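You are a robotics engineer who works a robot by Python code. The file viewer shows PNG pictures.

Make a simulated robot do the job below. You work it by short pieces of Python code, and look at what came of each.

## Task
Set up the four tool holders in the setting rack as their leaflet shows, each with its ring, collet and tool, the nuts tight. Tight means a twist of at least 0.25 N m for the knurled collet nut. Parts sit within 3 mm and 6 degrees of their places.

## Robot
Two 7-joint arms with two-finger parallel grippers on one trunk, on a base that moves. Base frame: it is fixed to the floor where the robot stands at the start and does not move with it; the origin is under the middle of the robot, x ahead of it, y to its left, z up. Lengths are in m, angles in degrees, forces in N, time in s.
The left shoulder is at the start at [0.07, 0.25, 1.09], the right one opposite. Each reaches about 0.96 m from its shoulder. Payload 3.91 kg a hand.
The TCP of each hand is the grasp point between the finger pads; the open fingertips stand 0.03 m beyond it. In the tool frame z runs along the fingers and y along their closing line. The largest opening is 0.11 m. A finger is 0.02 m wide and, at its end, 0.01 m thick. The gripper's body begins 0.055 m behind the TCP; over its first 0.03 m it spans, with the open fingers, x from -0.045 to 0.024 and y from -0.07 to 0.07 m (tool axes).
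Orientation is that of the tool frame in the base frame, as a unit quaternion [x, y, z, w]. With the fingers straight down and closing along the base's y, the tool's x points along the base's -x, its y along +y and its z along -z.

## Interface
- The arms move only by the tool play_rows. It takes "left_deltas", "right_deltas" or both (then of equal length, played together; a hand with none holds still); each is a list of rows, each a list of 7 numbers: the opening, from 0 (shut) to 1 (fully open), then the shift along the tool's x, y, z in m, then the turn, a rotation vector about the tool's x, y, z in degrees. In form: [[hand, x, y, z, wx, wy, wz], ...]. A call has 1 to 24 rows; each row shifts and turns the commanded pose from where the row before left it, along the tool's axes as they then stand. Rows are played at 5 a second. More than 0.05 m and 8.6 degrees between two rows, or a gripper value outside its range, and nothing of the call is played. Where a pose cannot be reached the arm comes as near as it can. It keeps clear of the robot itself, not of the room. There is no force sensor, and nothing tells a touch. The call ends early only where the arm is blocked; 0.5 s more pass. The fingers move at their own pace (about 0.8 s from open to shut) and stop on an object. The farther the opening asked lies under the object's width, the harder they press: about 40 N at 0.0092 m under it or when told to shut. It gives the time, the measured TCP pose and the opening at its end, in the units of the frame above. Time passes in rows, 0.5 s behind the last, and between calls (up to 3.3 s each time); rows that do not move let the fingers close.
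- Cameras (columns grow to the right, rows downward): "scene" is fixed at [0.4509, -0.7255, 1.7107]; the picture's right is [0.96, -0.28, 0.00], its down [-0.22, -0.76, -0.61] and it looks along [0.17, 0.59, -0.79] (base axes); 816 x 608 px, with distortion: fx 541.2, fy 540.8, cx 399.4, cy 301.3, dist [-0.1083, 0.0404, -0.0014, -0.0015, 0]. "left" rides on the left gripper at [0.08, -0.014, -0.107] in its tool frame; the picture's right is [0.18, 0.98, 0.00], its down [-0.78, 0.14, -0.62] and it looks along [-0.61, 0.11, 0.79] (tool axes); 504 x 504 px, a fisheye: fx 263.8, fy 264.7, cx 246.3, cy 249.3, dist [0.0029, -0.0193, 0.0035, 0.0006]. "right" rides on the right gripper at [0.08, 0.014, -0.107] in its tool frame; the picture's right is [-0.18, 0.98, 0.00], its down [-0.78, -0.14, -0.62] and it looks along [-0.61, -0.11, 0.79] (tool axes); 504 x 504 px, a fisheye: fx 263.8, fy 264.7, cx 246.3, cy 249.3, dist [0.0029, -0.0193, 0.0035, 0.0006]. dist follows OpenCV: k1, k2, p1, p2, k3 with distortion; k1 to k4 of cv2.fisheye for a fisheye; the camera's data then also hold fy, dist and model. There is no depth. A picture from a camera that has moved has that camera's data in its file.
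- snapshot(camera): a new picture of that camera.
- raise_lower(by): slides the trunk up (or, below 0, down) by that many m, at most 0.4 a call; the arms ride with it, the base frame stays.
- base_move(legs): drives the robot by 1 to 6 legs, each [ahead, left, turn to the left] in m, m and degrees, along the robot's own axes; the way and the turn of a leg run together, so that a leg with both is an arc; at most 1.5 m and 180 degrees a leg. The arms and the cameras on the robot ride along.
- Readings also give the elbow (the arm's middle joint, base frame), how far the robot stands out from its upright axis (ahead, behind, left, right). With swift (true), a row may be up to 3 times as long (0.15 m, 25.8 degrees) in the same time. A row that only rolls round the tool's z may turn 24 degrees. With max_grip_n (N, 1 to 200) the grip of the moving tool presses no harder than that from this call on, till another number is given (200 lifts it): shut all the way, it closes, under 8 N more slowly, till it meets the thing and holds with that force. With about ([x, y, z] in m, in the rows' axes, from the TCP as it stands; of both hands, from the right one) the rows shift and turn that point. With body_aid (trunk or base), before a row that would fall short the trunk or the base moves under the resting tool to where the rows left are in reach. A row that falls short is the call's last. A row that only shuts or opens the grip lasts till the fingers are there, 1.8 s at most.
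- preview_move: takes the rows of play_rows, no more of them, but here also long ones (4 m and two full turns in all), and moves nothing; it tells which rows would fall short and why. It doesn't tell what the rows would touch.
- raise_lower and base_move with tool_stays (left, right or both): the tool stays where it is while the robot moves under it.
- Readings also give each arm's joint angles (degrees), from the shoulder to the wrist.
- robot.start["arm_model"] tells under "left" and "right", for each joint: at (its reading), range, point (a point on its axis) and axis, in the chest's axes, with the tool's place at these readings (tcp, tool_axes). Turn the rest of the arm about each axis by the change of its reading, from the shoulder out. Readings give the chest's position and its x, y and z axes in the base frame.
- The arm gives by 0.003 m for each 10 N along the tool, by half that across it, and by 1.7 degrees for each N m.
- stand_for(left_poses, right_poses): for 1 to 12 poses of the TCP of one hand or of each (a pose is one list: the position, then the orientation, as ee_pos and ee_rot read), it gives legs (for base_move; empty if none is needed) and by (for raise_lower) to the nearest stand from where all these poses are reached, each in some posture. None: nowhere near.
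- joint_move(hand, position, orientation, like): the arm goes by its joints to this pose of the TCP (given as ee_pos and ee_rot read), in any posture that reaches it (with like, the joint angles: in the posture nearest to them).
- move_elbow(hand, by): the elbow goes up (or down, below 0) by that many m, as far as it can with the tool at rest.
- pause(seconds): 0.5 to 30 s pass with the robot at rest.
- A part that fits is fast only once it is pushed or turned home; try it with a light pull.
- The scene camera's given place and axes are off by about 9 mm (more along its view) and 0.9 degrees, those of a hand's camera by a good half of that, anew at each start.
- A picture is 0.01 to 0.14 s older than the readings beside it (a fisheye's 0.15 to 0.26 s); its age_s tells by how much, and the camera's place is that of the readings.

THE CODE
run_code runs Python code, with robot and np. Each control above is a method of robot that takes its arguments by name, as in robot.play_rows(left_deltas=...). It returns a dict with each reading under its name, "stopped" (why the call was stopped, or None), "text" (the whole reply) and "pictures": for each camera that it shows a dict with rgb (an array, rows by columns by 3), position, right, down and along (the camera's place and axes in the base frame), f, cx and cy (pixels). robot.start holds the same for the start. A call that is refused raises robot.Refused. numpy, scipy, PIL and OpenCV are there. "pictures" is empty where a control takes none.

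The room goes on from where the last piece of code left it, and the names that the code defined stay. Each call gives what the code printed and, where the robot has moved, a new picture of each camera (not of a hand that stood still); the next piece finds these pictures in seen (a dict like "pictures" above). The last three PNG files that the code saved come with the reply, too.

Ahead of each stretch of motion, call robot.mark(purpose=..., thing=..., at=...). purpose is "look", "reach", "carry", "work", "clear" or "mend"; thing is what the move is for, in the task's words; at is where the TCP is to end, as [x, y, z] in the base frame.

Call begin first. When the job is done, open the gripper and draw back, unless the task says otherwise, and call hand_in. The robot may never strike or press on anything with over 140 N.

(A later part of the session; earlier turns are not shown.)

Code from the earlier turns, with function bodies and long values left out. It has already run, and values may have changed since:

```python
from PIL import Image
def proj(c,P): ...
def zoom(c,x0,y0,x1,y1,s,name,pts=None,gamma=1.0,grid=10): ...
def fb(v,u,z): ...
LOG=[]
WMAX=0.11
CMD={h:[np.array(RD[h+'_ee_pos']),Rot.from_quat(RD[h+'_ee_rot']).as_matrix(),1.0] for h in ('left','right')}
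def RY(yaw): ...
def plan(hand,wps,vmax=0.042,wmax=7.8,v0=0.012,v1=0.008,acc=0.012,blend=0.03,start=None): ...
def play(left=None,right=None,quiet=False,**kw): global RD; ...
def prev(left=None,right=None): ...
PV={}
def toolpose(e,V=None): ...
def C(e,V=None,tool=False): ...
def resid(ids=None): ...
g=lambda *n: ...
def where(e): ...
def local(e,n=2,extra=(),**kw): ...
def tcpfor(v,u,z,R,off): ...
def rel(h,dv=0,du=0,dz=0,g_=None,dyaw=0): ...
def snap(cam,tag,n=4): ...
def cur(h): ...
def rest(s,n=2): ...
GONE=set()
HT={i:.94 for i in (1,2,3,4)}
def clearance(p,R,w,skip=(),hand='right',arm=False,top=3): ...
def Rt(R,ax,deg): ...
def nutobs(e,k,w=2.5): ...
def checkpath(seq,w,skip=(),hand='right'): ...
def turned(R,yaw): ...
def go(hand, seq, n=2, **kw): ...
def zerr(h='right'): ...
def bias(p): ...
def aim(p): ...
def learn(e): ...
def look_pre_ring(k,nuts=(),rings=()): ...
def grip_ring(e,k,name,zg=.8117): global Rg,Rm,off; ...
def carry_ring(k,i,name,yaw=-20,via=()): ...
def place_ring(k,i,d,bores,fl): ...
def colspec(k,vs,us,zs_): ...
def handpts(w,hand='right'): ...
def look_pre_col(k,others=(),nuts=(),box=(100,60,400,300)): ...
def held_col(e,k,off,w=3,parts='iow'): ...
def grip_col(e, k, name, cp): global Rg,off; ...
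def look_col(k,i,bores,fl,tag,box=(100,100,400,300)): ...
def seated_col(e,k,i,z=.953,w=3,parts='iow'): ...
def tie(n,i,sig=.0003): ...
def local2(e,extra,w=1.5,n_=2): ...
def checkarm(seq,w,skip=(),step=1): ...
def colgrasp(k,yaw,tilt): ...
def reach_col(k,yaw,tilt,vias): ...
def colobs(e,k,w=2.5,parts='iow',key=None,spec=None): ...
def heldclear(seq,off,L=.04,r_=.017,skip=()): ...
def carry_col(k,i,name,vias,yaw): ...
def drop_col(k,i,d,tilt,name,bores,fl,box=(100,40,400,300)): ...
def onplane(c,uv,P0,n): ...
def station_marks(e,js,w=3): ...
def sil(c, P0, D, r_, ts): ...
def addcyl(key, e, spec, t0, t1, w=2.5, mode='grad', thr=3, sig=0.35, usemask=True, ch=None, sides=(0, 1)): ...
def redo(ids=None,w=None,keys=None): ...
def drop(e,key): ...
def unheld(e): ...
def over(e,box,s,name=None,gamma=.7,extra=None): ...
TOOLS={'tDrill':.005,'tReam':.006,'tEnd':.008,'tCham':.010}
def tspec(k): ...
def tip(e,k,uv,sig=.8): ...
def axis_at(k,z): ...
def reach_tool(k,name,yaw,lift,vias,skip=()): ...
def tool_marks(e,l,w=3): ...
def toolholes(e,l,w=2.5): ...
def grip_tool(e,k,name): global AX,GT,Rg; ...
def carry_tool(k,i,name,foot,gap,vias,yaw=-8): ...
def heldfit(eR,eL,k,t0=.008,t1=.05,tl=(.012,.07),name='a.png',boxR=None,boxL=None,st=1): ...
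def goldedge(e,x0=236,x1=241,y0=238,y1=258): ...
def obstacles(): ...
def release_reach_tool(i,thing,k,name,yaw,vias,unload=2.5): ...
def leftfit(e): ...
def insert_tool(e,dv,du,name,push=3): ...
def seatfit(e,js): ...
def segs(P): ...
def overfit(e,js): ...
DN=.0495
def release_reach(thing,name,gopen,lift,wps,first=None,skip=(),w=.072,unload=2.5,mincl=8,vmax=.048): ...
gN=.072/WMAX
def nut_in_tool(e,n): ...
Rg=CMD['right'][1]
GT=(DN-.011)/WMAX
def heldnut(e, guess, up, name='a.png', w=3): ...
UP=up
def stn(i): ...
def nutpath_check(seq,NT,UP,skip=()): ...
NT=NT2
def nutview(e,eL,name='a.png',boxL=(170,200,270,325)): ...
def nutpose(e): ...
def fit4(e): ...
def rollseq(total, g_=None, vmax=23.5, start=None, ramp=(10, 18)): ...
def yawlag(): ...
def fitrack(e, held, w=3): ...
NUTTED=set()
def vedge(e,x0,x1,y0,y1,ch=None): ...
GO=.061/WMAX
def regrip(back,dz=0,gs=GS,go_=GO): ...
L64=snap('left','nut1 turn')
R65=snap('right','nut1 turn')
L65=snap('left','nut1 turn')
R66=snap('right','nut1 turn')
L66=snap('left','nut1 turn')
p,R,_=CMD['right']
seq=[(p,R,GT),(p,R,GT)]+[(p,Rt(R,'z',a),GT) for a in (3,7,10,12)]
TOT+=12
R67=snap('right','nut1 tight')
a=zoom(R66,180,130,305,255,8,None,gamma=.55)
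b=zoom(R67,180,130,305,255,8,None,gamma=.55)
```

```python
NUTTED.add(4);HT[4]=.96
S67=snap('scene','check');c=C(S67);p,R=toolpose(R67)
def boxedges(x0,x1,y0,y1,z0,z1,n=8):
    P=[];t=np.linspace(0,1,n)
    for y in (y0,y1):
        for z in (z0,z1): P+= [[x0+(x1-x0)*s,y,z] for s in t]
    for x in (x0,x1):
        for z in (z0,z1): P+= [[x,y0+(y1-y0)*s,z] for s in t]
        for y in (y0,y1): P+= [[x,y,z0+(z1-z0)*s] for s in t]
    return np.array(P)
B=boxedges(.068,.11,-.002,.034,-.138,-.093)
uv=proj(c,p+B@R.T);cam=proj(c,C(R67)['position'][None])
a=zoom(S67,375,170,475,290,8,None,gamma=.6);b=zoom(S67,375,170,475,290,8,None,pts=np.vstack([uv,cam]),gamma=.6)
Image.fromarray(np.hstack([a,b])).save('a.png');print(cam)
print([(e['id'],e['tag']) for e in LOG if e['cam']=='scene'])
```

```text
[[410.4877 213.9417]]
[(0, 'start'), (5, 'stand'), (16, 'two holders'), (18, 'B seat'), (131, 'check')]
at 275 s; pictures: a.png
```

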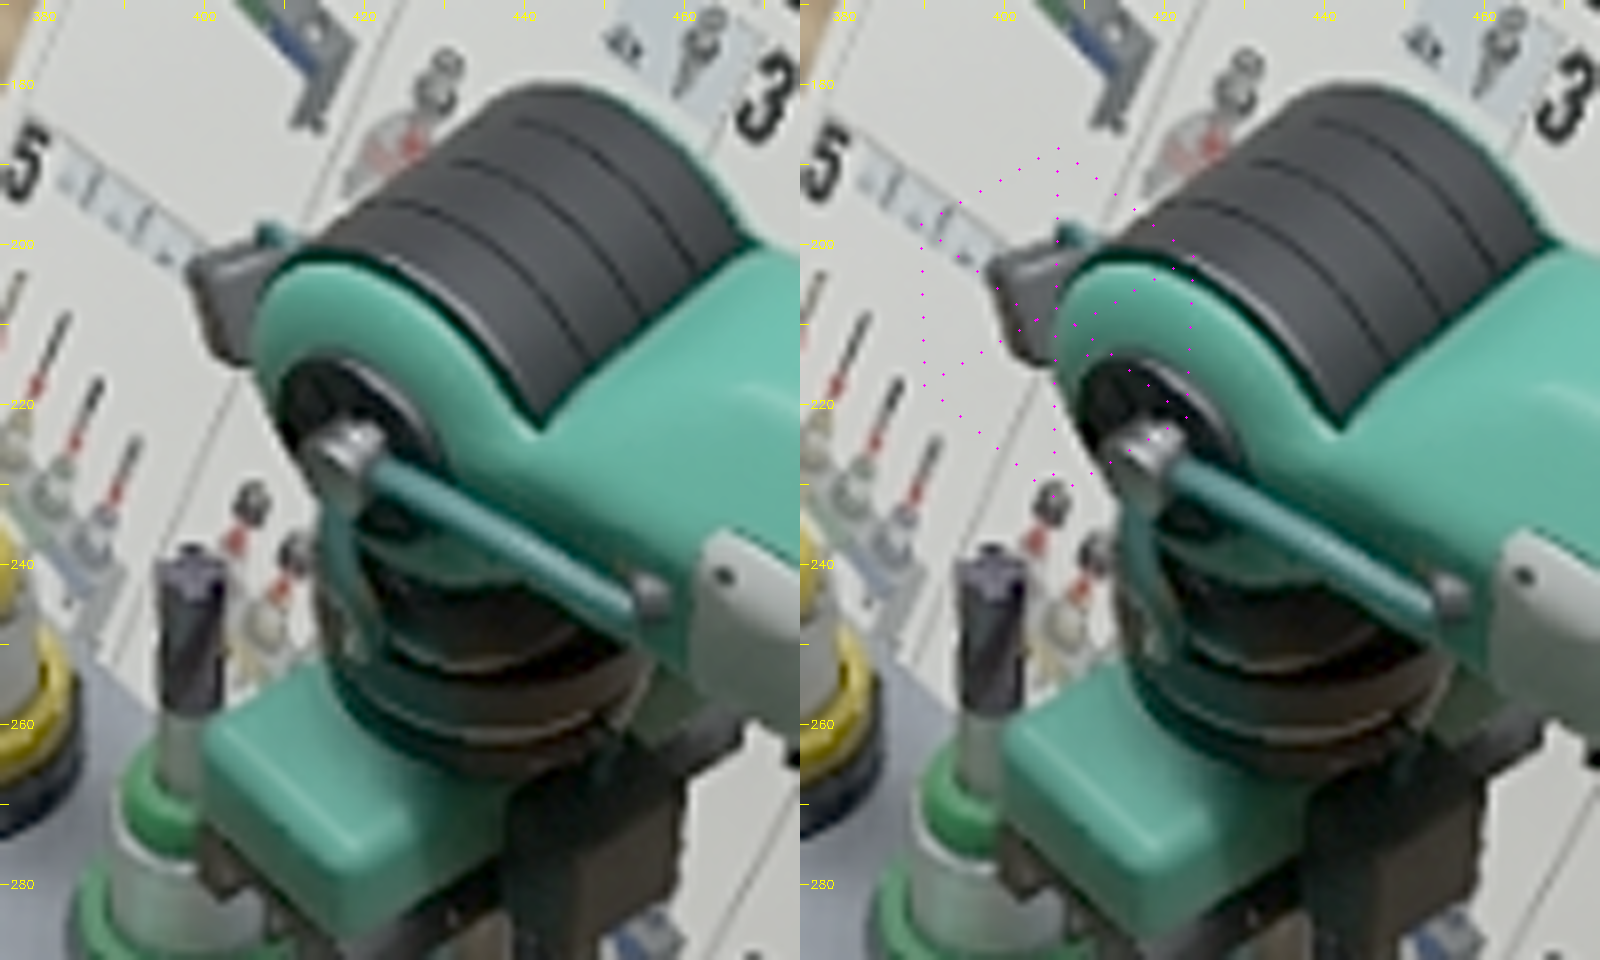

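```python
G=aim(fb(*g('nut4_v','nut4_u'),PV['znut']+.013))
for yaw in (-40,-20,0,20): print(yaw,clearance(G,RY(yaw),.072,skip=('nut4',),arm=True))
p,R,_=CMD['right'];Rb=Rt(R,'z',-1.2)
first=[(p,Rt(R,'z',-.6),(GT+GO)/2+.02),(p,Rb,GO+.02),(p+[0,0,.002],Rb,GO+.04)]
CMDs=CMD['right'];CMD['right']=[p,Rb,GT]
first_,seq,cl,ca=release_reach('collet nut','nut',GO+.04,1.075,[(fb(.09,-.3,1.06),RY(-45),gN,.09),(G+[0,0,.11],RY(-10),gN,.05),(G,RY(-10),gN)],first=first,skip=('nut4',))
CMD['right']=CMDs
print([clearance(p_,R_,g_*WMAX,skip=('nut4','holder4'),top=1)[0] for p_,R_,g_ in seq])
```

```text
-40 ([(30, 'body', 'wall'), (30, 'finger', 'block'), (35, 'wrist', 'wall')], [73.0, 30.0, -95.0, 59.0, -96.0, 71.0, -108.0], np.float64(0.0))
-20 ([(35, 'wrist', 'wall'), (36, 'body', 'wall'), (41, 'forearm', 'wall')], [73.0, 29.0, -95.0, 59.0, -96.0, 71.0, -128.0], np.float64(0.0))
0 ([(36, 'wrist', 'wall'), (41, 'forearm', 'wall'), (48, 'body', 'wall')], [73.0, 29.0, -95.0, 59.0, -96.0, 71.0, -148.0], np.float64(0.0))
20 ([(35, 'body', 'wall'), (35, 'wrist', 'wall'), (41, 'forearm', 'wall')], [74.0, 29.0, -96.0, 59.0, -96.0, 71.0, -168.0], np.float64(0.0))
19 [6, 17, 21, 33, 37, 62, 94, 111, 100, 86, 70, 60, 54, 65, 46, 35, 35, 35, 35] (6, 'finger', 'holder4') ((41, 'wall', 15), [72.0, 30.0, -93.0, 59.0, -97.0, 72.0, -138.0], array([ 0.0116, -0.5059,  1.1326]))
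right 22 every row is in reach
[(21, 'finger', 'tool4'), (21, 'finger', 'tool4'), (21, 'finger', 'tool4'), (33, 'finger', 'tool4'), (37, 'finger', 'tool4'), (62, 'finger', 'tool4'), (94, 'finger', 'tool4'), (111, 'finger', 'leaflet'), (100, 'finger', 'leaflet'), (86, 'finger', 'leaflet'), (70, 'finger', 'leaflet'), (60, 'finger', 'leaflet'), (54, 'body', 'leaflet'), (65, 'body', 'leaflet'), (46, 'wrist', 'wall'), (35, 'wrist', 'wall'), (35, 'wrist', 'wall'), (35, 'wrist', 'wall'), (35, 'wrist', 'wall')]
at 275 s; pictures: scene
```

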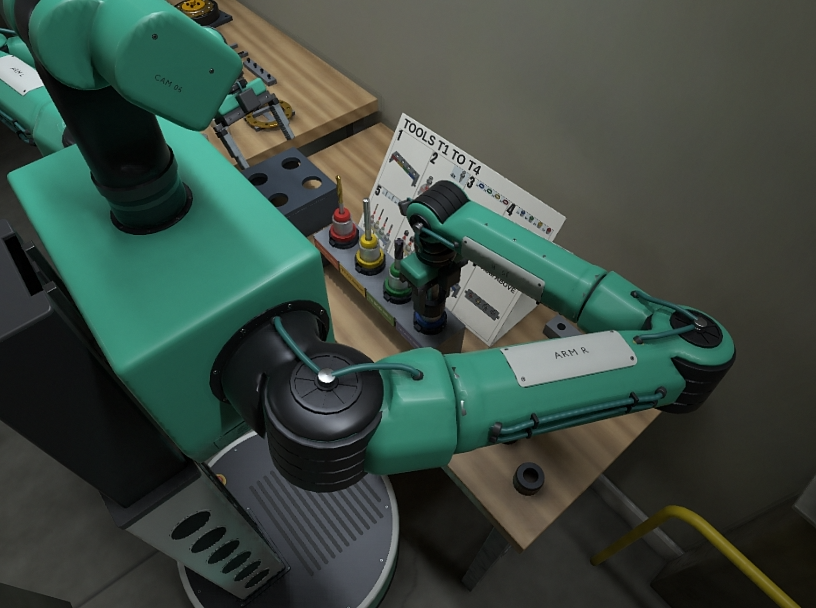

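```python
first=[(p,R,GO+.02),(p,R,GO+.04),first[-1]]
c=cur('right');robot.mark(purpose='clear',thing='collet nut',at=list(fb(c[0],c[1],1.075)));play(right=first,quiet=True)
robot.mark(purpose='reach',thing='collet nut',at=list(G));go('right',seq)
L68=snap('left','nut on 4');R68=snap('right','nut4 pre')
nutobs(R68,'nut4',3);toolholes(R68,list(TOOLS));local(R68,w=1.5);where(R68);resid([R68['id']])
a=over(R68,(120,90,360,330),4,gamma=.55);b=zoom(L68,170,200,270,320,8,None,gamma=.7)
Image.fromarray(np.hstack([a,b])).save('a.png');print(vedge(L68,197,202,250,263))
```

```text
right t 280.3 tb [ 0.3195 -0.3385  0.8266] yaw -9.8 err mm [-1.4 -0.1  0.2] deg [0.23 0.02 0.18] w 0.0719 q [71.7, 30.2, -92.7, 60.5, -98.1, 71.6, -138.0] elb [ 0.0085 -0.509   1.1386]
133 right TCP [ 319.7 -338.4  826.3] yaw -9.91 lean v,u [ 0.05 -0.05] reading [ 319.5 -338.5  826.6] corr [-0.92  0.11  0.45 -2.45 -2.12 -1.75]
133:read n3 0.24; 133:nut4o n21 0.18; 133:nut4i n19 0.36; 133:htDrill n13 0.46; 133:htReam n8 0.35; 133:htEnd n20 0.42; 133:htCham n18 0.38; 
254.07860615883305
at 280 s; pictures: scene, right, a.png
```

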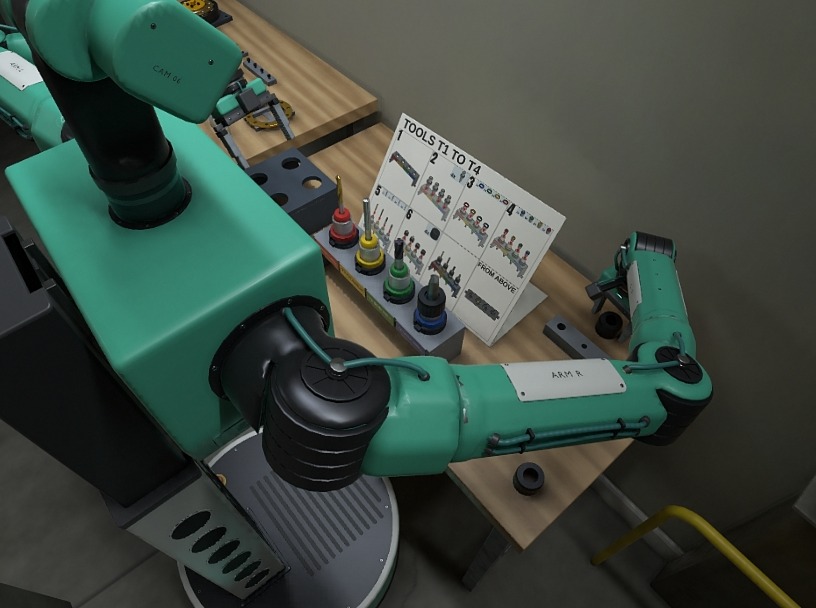

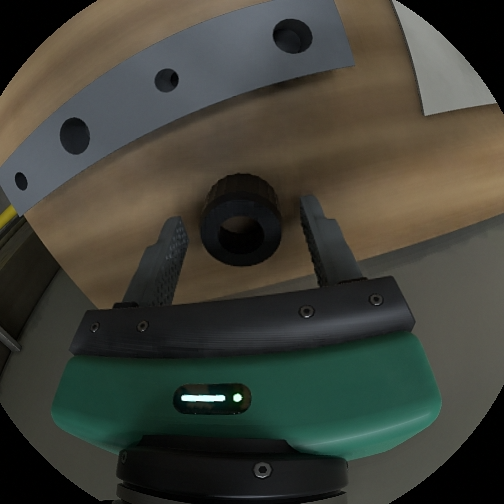

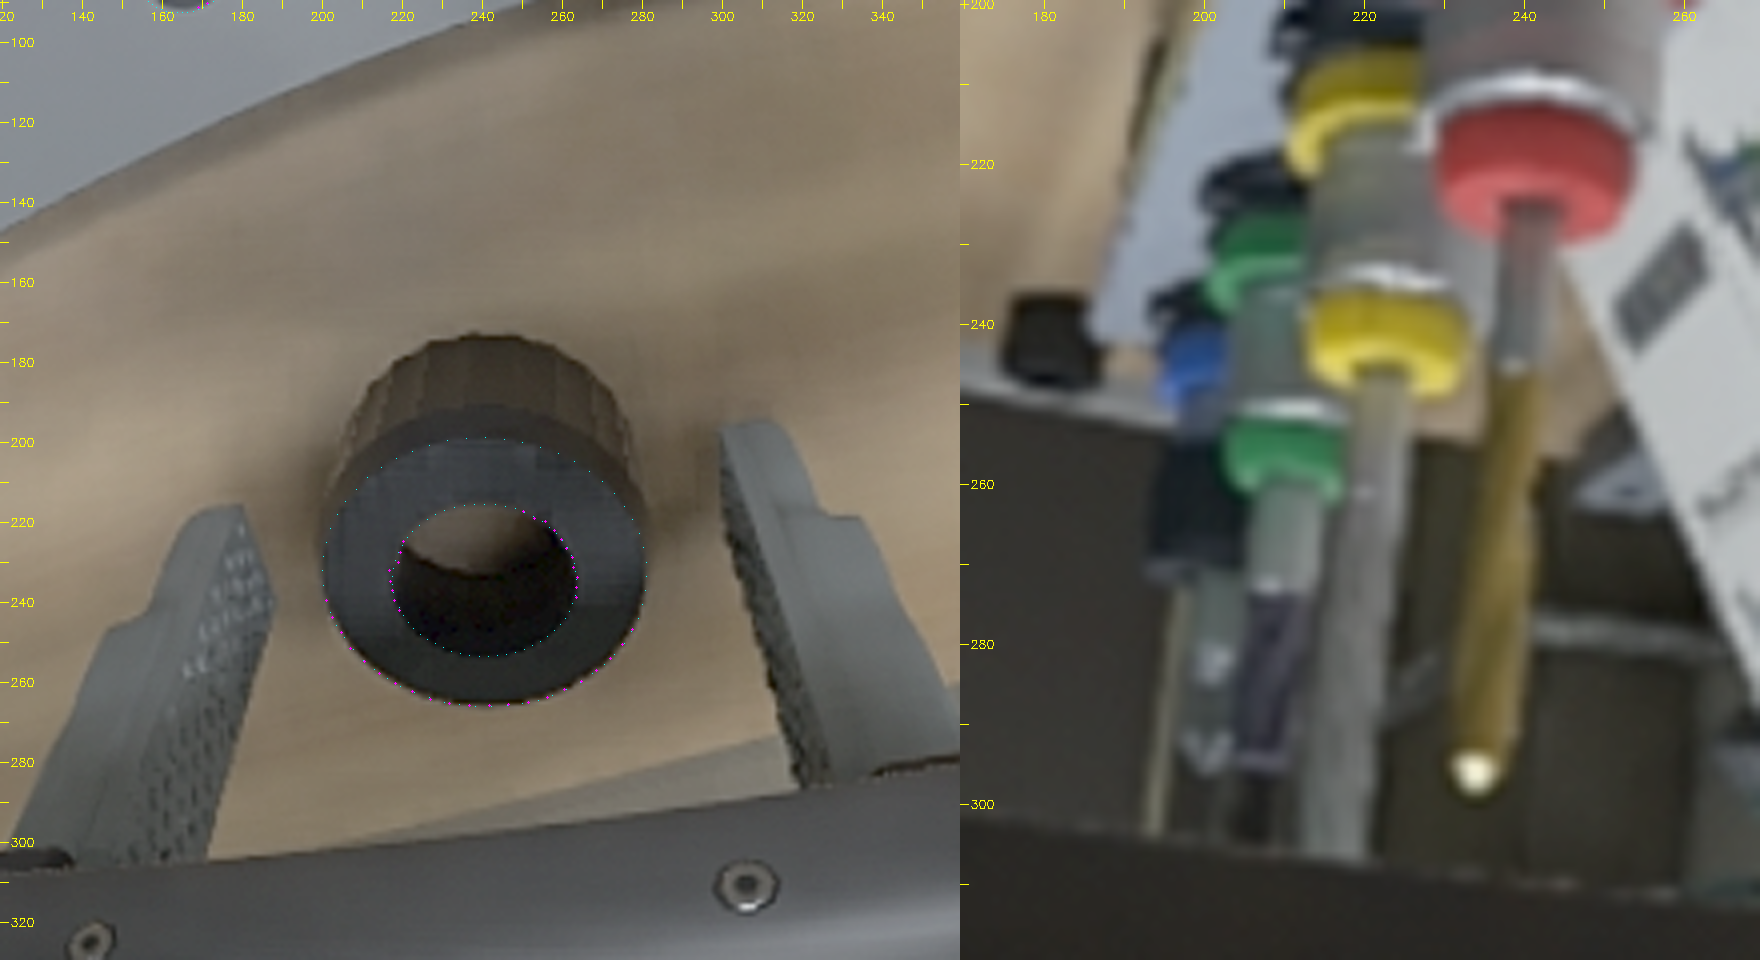

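```python
def grip_nut(e,n,target=(0,-.0007)):
    global Rg,NT,UP
    learn(e);o,up=nut_in_tool(e,n);print(o*1000,up)
    Rm=toolpose(e)[1];dP=Rm@np.array([o[0]-target[0],o[1]-target[1],0]);P=CMD['right'][0]+dP;Rg=CMD['right'][1]
    robot.mark(purpose='reach',thing='collet nut',at=list(toolpose(e)[0]+dP))
    r=play(right=[(P,Rg,gN-.04),(P,Rg,gN-.12),(P,Rg,DN/WMAX),(P,Rg,GT),(P,Rg,GT),(P,Rg,GT)]);assert abs(r['right_gripper_width']-DN)<.003
    e2=snap('right',n+' gripped');NT=heldnut(e2,np.array([target[0],target[1],o[2]]),up,'b.png');UP=up;GONE.add(n);return e2
R69=grip_nut(R68,'nut4')
c=cur('right');Rp_=turned(Rg,84)
E=aim(tcpfor(*stn(3),1.024,Rp_,NT));zt_=E[2]+.052
wps=[(fb(c[0],c[1],c[2]+.11),Rg,GT,.05),(fb(.12,-.3,zt_-.01),turned(Rg,35),GT,.08),(fb(.005,-.16,zt_),turned(Rg,68),GT,.08),(np.r_[E[:2],zt_],Rp_,GT,.02),(E,Rp_,GT)]
seq=plan('right',wps,vmax=.049,wmax=8.3,v0=.006,v1=.004,acc=.012)
cl=checkpath(seq,.05);ca=checkarm(seq,.05);ch=nutpath_check(seq,NT,UP);print(len(seq),cl,ca,ch);prev(right=seq)
assert cl[0]>=8 and ca[0][0]>=10 and min(ch)[0]>=8
robot.mark(purpose='carry',thing='collet nut',at=list(E-[0,0,.06]));go('right',seq)
R70=snap('right','nut4 over');L70=snap('left','nut4 over')
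fitrack(R70,3);NT=nutpose(R70);print(stn(3)*1000)
a=over(R70,(120,30,370,280),4,gamma=.55);b=zoom(L70,170,200,270,325,8,None,gamma=.7)
Image.fromarray(np.hstack([a,b])).save('a.png')
```

```text
bias [-1.3 -0.  -0.1]
[-1.0115 -0.512  13.2934] [-0.0011 -0.0007 -1.    ]
right t 281.8 tb [ 0.3213 -0.3388  0.8254] yaw -9.8 err mm [-0.6 -0.5 -1. ] deg [0.   0.   0.18] w 0.0497 q [71.8, 29.9, -92.8, 60.1, -98.3, 71.7, -138.0] elb [ 0.0097 -0.5077  1.1342]
nut top in tool [ 0.0156 -0.7936 13.3702] n [29, 53] rms 0.2984860861659049
19 (16, 'finger', 'tool3', 17) ((40, 'wall', 0), [88.0, 15.0, -91.0, 117.0, -93.0, 89.0, -162.0], array([ 0.0628, -0.4076,  1.2331])) [(47, 'block'), (47, 'block'), (57, 'block'), (76, 'wall'), (101, 'wall'), (101, 'leaflet'), (88, 'leaflet'), (85, 'leaflet'), (94, 'leaflet'), (107, 'leaflet'), (112, 'tool4'), (71, 'tool4'), (37, 'tool4'), (30, 'tool4'), (30, 'tool3'), (22, 'tool3'), (9, 'tool3'), (9, 'tool3'), (9, 'tool3')]
right 19 every row is in reach
right t 286.2 tb [ 0.0003 -0.0428  1.0374] yaw 84.2 err mm [-2.8 -0.9 -1.4] deg [ 0.02 -0.16  0.25] w 0.0497 q [88.8, 14.8, -92.1, 117.9, -92.5, 88.4, -160.7] elb [ 0.0636 -0.4102  1.2428]
135 right TCP [   0.6  -42.5 1037.3] yaw 84.35 lean v,u [ 0.29 -0.13] reading [   0.3  -42.8 1037.4] corr [-0.1  -0.67  0.32 -0.96 -1.17  3.94]
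135:read n3 0.10; 135:scYw n5 0.35; 135:ro2 n9 0.35; 135:flb3 n11 0.11; 135:flb4 n10 0.10; 
nut top in tool [-0.0322 -0.7613 13.3368] n [50, 52] rms 0.22336658495167175
nut top [   1.3821  -42.5947 1024.0115]
[  1.4774 -43.5385]
at 286 s; pictures: scene, right, b.png, a.png
```

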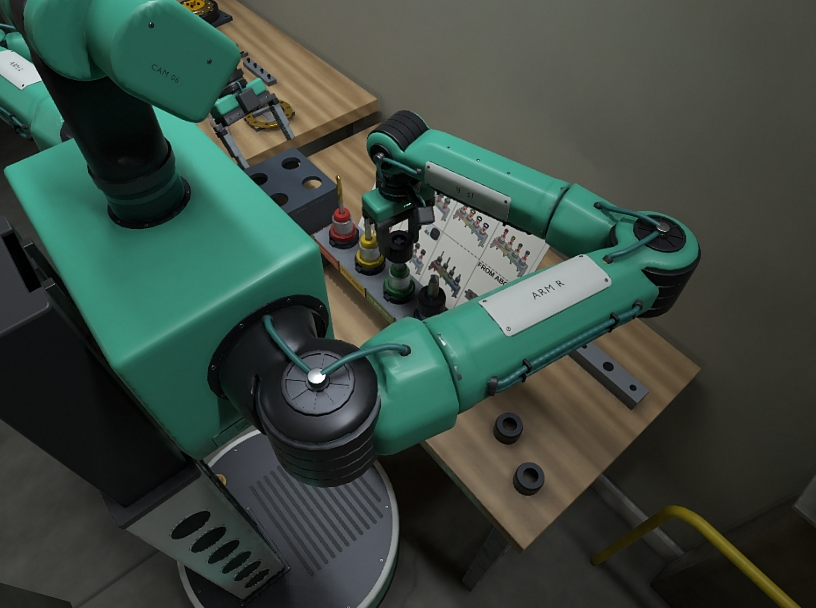

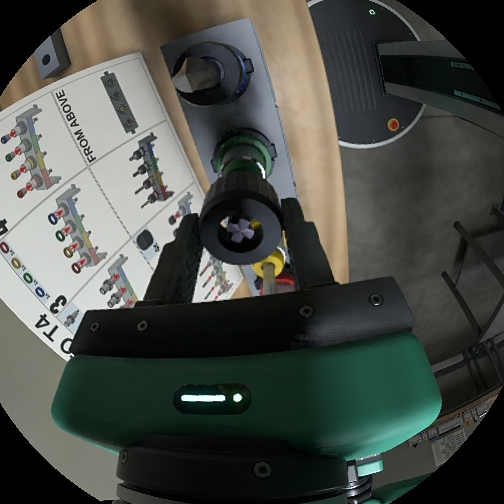

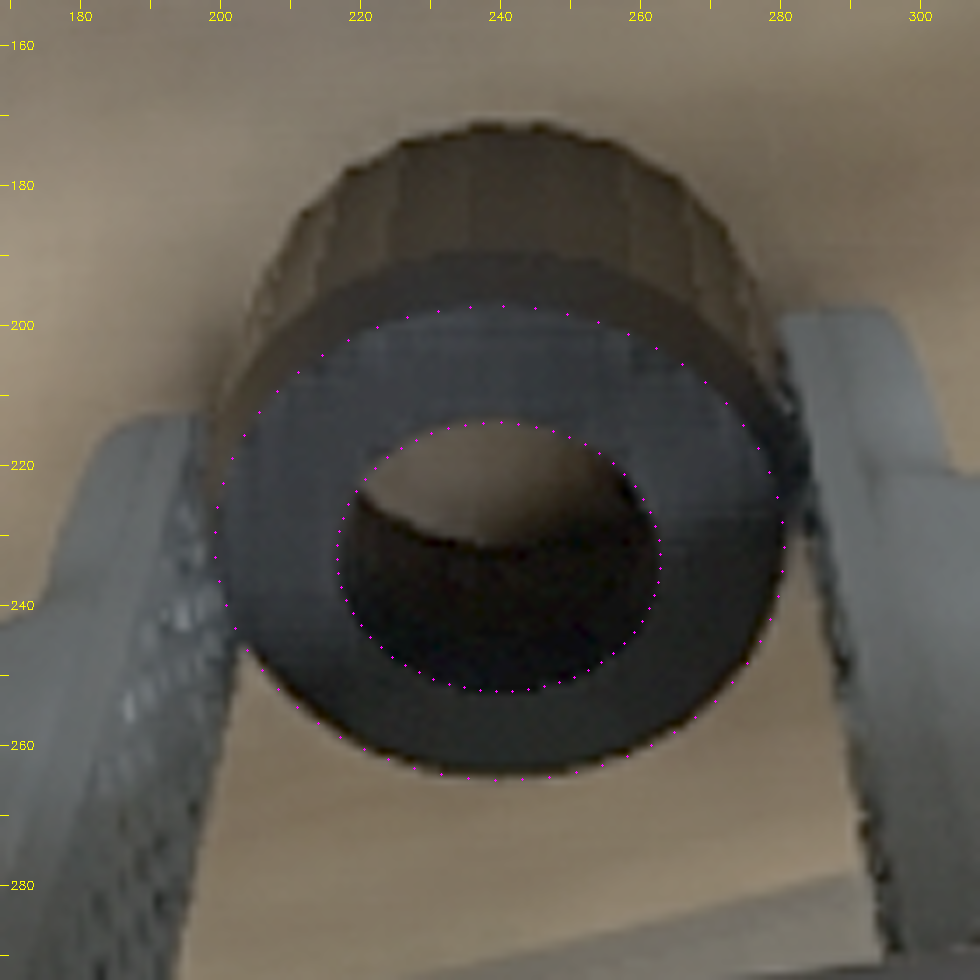

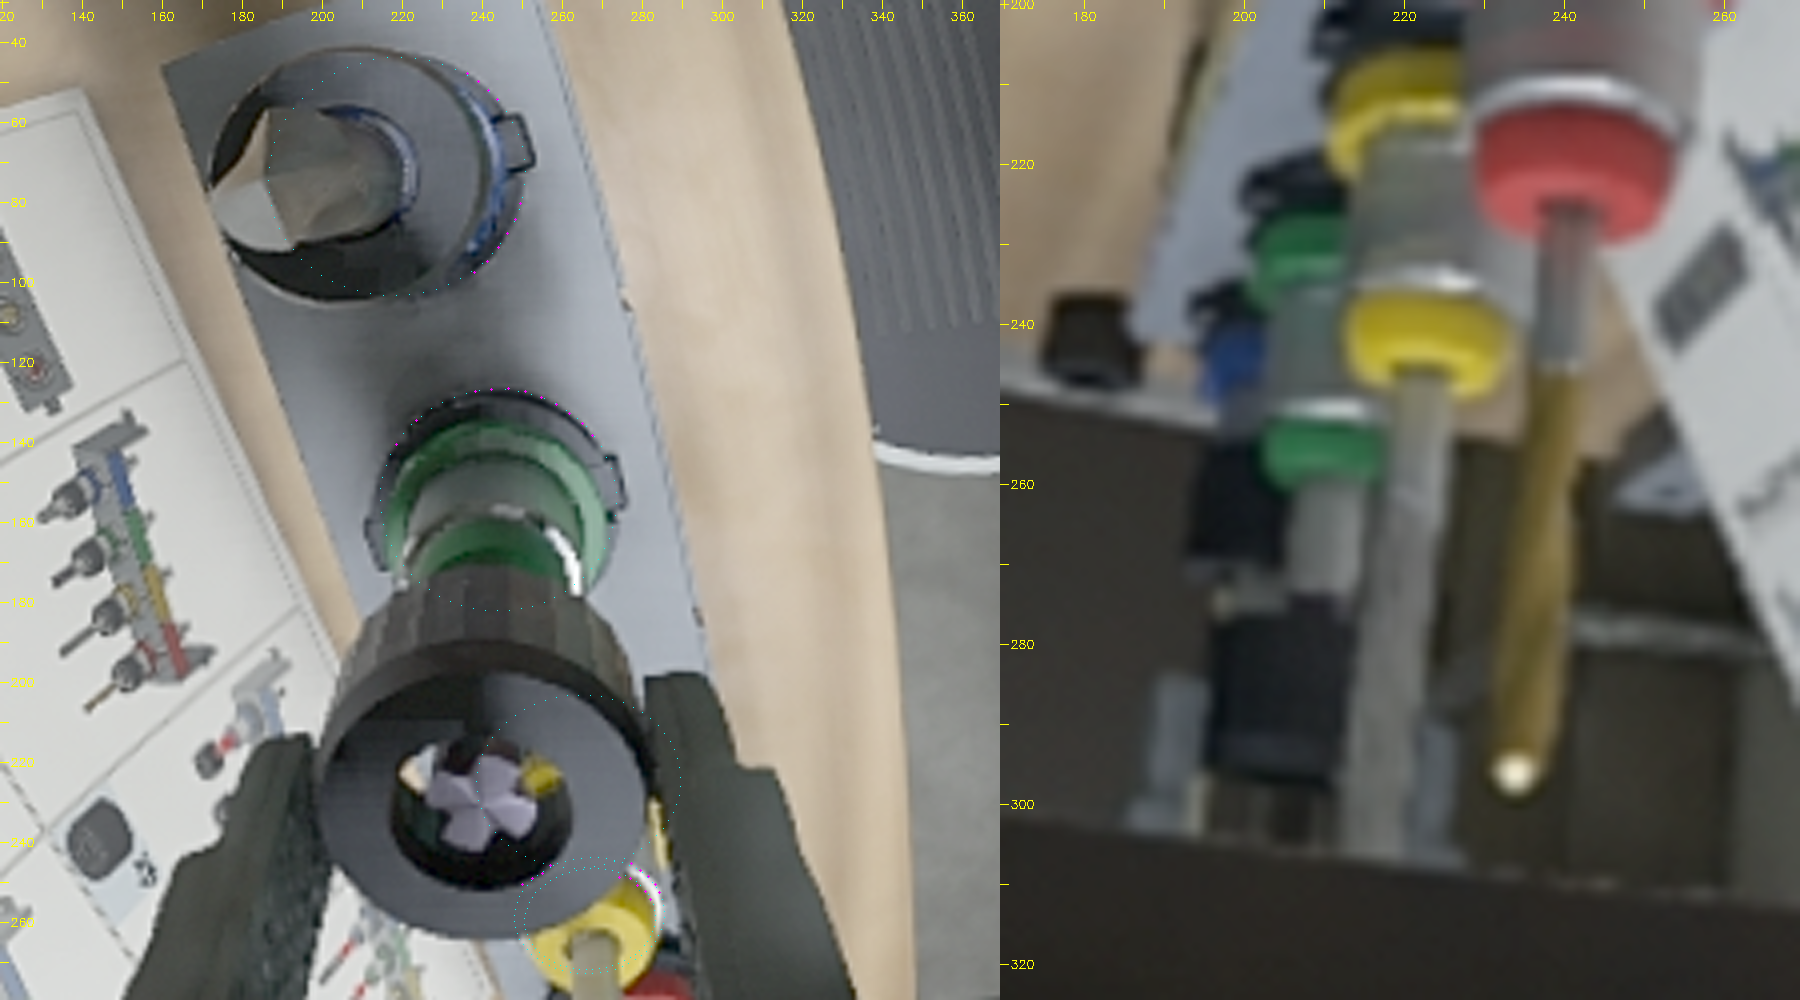

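```python
learn(R70);z0=zerr()
seq=[rel('right',-.2,-.5,-2)]+[rel('right',-.3,-.7,-d) for d in (6,13,22,32,41,48,53,57,60,62,63.3)]
go('right',seq);print(z0,zerr())
R71=snap('right','nut4 on');L71=snap('left','nut4 on');nutview(R71,L71)
fitrack(R71,3);nutpose(R71)
p,R=toolpose(R71)
print([clearance(p-[0,0,.005],Rt(R,'z',a),.061,skip=('holder3',),top=3) for a in (0,60,90,120,150,180,210,240,270)])
print([min(clearance(p-[0,0,.005],Rt(R,'z',a),.061,skip=('holder3','tool3'),top=1)[0] for a in range(0,330,6))])
```

```text
bias [-2.6 -0.5 -1.4]
right t 289.1 tb [ 0.0024 -0.0424  0.9761] yaw 84.1 err mm [-0.4  0.3  0.6] deg [ 0.18 -0.14  0.09] w 0.0497 q [83.9, 14.8, -97.3, 116.7, -99.6, 84.7, -161.1] elb [ 0.062  -0.4104  1.202 ]
-1.3723954708166897 0.6276045291832011
137 right TCP [  1.4 -43.2 975.8] yaw 84.21 lean v,u [ 0.2  -0.03] reading [  2.4 -42.4 976.1] corr [ 0.85 -0.36 -0.15 -1.93 -0.93  3.14]
137:read n3 0.83; 137:flb3 n10 0.36; 137:flb4 n10 0.54; 
nut top in tool [ 0.0218 -0.7358 13.2517] n [33, 48] rms 0.22119081012359018
nut top [  2.2197 -43.2693 962.5056]
[[(4, 'body', 'tool3'), (22, 'finger', 'tool3'), (39, 'body', 'tool2')], [(4, 'body', 'tool3'), (18, 'body', 'tool2'), (18, 'body', 'tool4')], [(4, 'body', 'tool3'), (17, 'finger', 'holder4'), (20, 'finger', 'holder2')], [(4, 'body', 'tool3'), (22, 'finger', 'tool3'), (24, 'body', 'tool2')], [(4, 'body', 'tool3'), (11, 'cam', 'tool2'), (22, 'finger', 'tool3')], [(4, 'body', 'tool3'), (11, 'cam', 'tool2'), (22, 'finger', 'tool3')], [(4, 'body', 'tool3'), (22, 'finger', 'tool3'), (33, 'body', 'tool4')], [(4, 'body', 'tool3'), (18, 'body', 'tool2'), (18, 'body', 'tool4')], [(4, 'body', 'tool3'), (17, 'finger', 'holder4'), (20, 'finger', 'holder2')]]
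[(11, 'cam', 'tool2')]
at 289 s; pictures: scene, right, a.png
```

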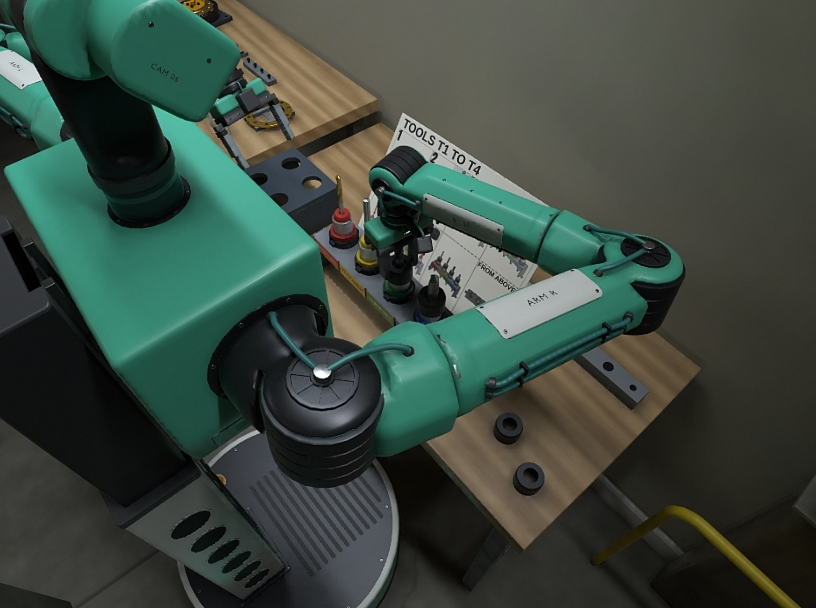

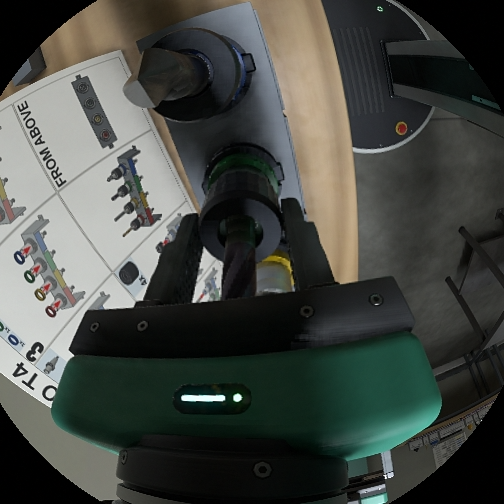

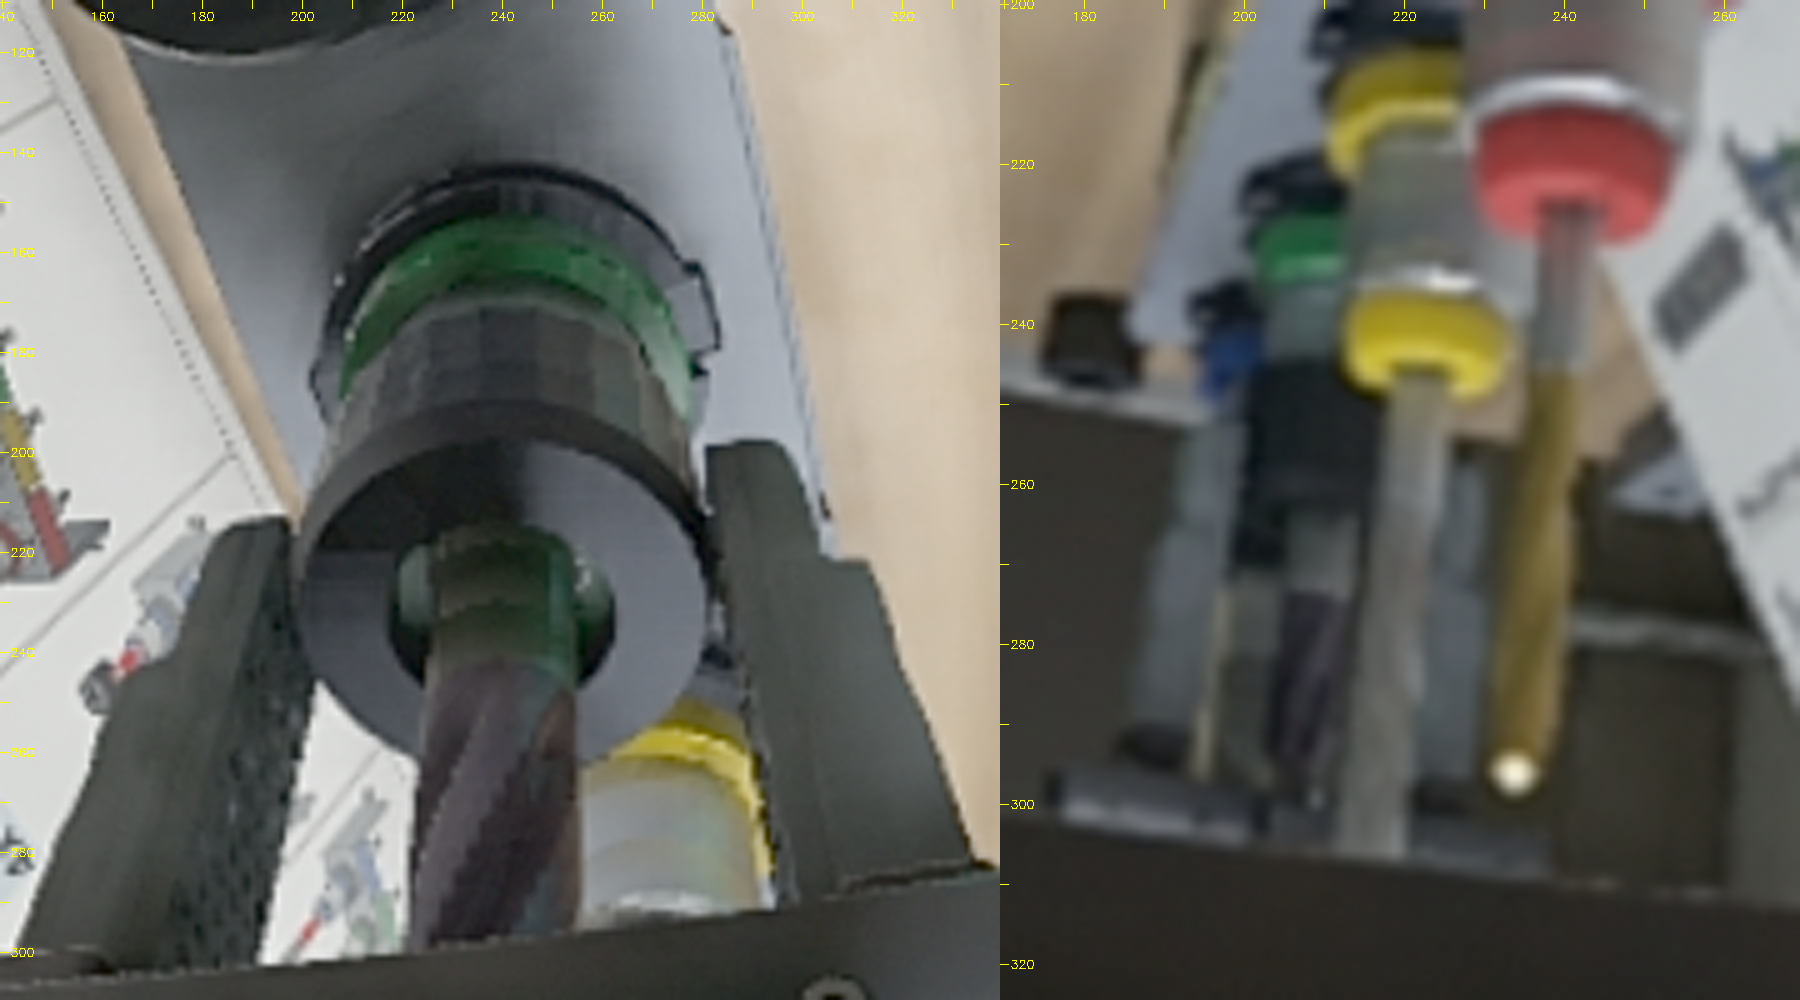

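```python
robot.mark(purpose='work',thing='collet nut',at=list(toolpose(R71)[0]))
play(right=rollseq(326));TOT=326;print('lag',yawlag(),zerr())
L72=snap('left','nut4 turn')
ed=lambda e:(round(vedge(e,205,211,238,249),2),round(vedge(e,178,184,232,241),2))
print(ed(L71),ed(L72));assert yawlag()<.6
play(right=regrip(326,dz=0),quiet=True)
play(right=rollseq(326));TOT+=326;print('lag',yawlag(),zerr())
L73=snap('left','nut4 turn');R73=snap('right','nut4 turn');print(ed(L73));nutview(R73,L73)
```

```text
right t 292.7 tb [ 0.0011 -0.044   0.9761] yaw 117.9 err mm [-1.8 -1.3  0.6] deg [ 0.07 -0.15 -0.07] w 0.0497 q [65.0, 14.4, -79.9, 116.7, -110.9, 103.4, 159.9] elb [ 0.0282 -0.4092  1.0839]
lag -0.06604875623885129 0.6276045291832011
(np.float64(243.73), np.float64(235.95)) (np.float64(243.32), np.float64(235.92))
right t 301.3 tb [ 0.001  -0.0429  0.9734] yaw 118.1 err mm [-1.8 -0.2 -2.1] deg [ 0.18 -0.19  0.15] w 0.0486 q [65.9, 14.6, -80.9, 116.8, -110.4, 102.3, 160.1] elb [ 0.0271 -0.4058  1.0936]
lag 0.14952556475154657 -2.0723954708167236
(np.float64(242.57), np.float64(235.92))
at 301 s; pictures: scene, right, a.png
```

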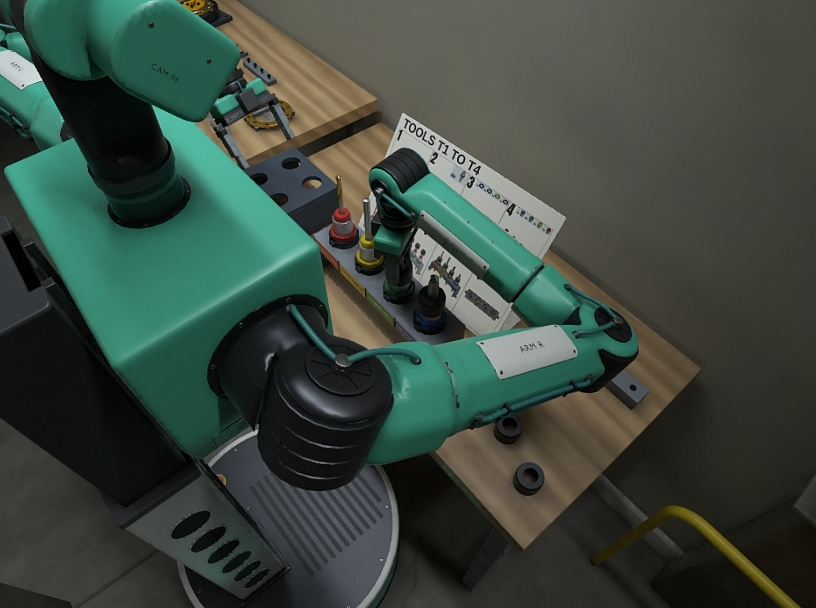

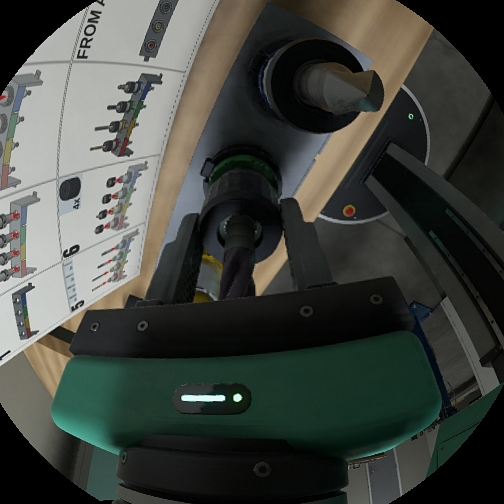

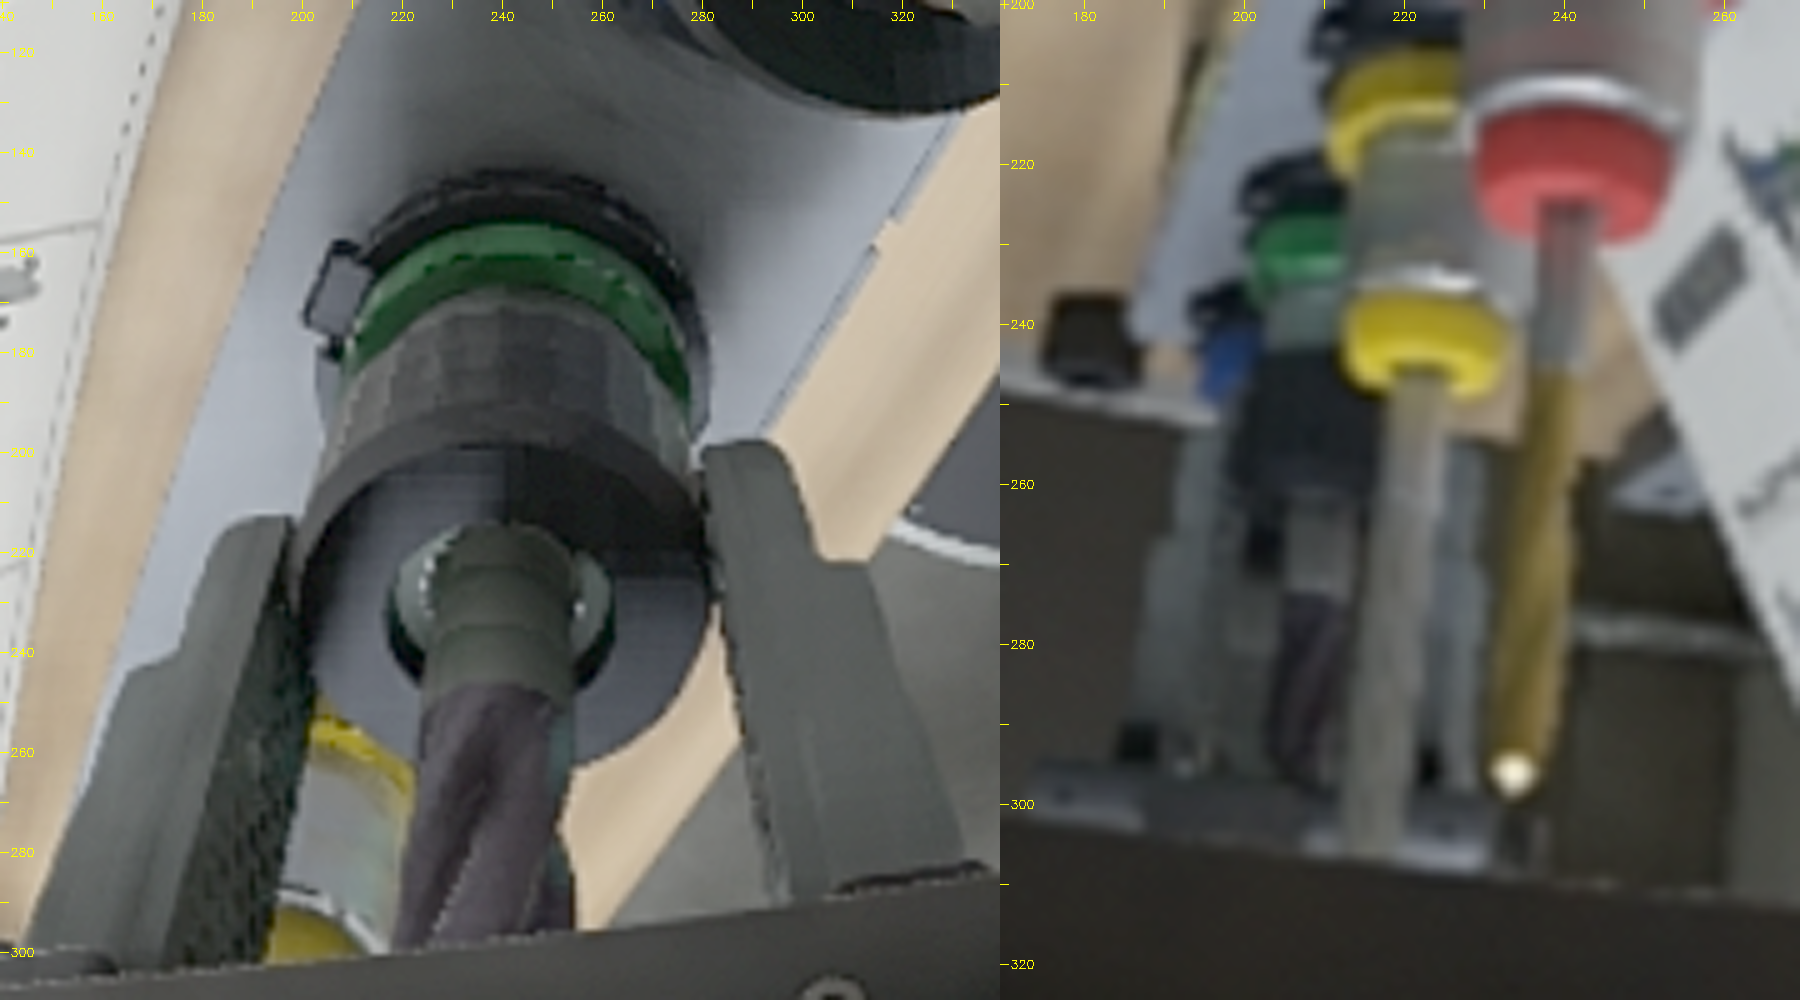

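```python
fitrack(R73,3);nutpose(R73)
play(right=regrip(326,dz=-.7),quiet=True);print('lag',yawlag(),zerr())
for a_ in (166,80,80):
    play(right=rollseq(a_));TOT+=a_;print(TOT,'lag',yawlag(),zerr())
    if yawlag()>.55: break
L74=snap('left','nut4 turn');R74=snap('right','nut4 turn');print(ed(L74));nutview(R74,L74)
```

```text
141 right TCP [  0.8 -43.5 973.4] yaw 118.19 lean v,u [0.06 0.07] reading [  1.  -42.9 973.4] corr [-0.55  0.11 -0.03 -0.94  1.04 -0.  ]
141:read n3 0.16; 141:flb3 n4 0.36; 
nut top in tool [ 0.0176 -0.8576 12.7213] n [33, 41] rms 0.2507734085451416
nut top [  1.623  -43.0775 960.7166]
lag 0.3381407000055492 -1.1723954708167117
right t 308.4 tb [ 0.0006 -0.0426  0.9726] yaw -82.1 err mm [-2.2  0.  -2.2] deg [ 0.06  0.1  -0.08] w 0.048 q [78.8, 15.3, -93.7, 116.6, -103.0, 88.7, 4.1] elb [ 0.0564 -0.4117  1.1755]
818 lag -0.08031631249791049 -2.1723954708167126
right t 309.9 tb [ 0.001  -0.043   0.9724] yaw -161.7 err mm [-1.8 -0.3 -2.4] deg [ 0.44 -0.2   0.27] w 0.048 q [74.0, 15.4, -88.4, 116.9, -105.5, 94.3, 82.6] elb [ 0.0498 -0.4146  1.1411]
898 lag 0.26782411860750494 -2.3723954708166906
right t 311.4 tb [ 0.0005 -0.0451  0.9714] yaw 118.1 err mm [-2.3 -2.4 -3.4] deg [-0.15 -0.07  0.15] w 0.048 q [66.3, 14.5, -81.1, 116.6, -110.0, 102.3, 160.1] elb [ 0.0323 -0.4087  1.093 ]
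978 lag 0.1495257143178053 -3.3723954708166914
(np.float64(242.06), np.float64(235.92))
at 311 s; pictures: scene, a.png
```

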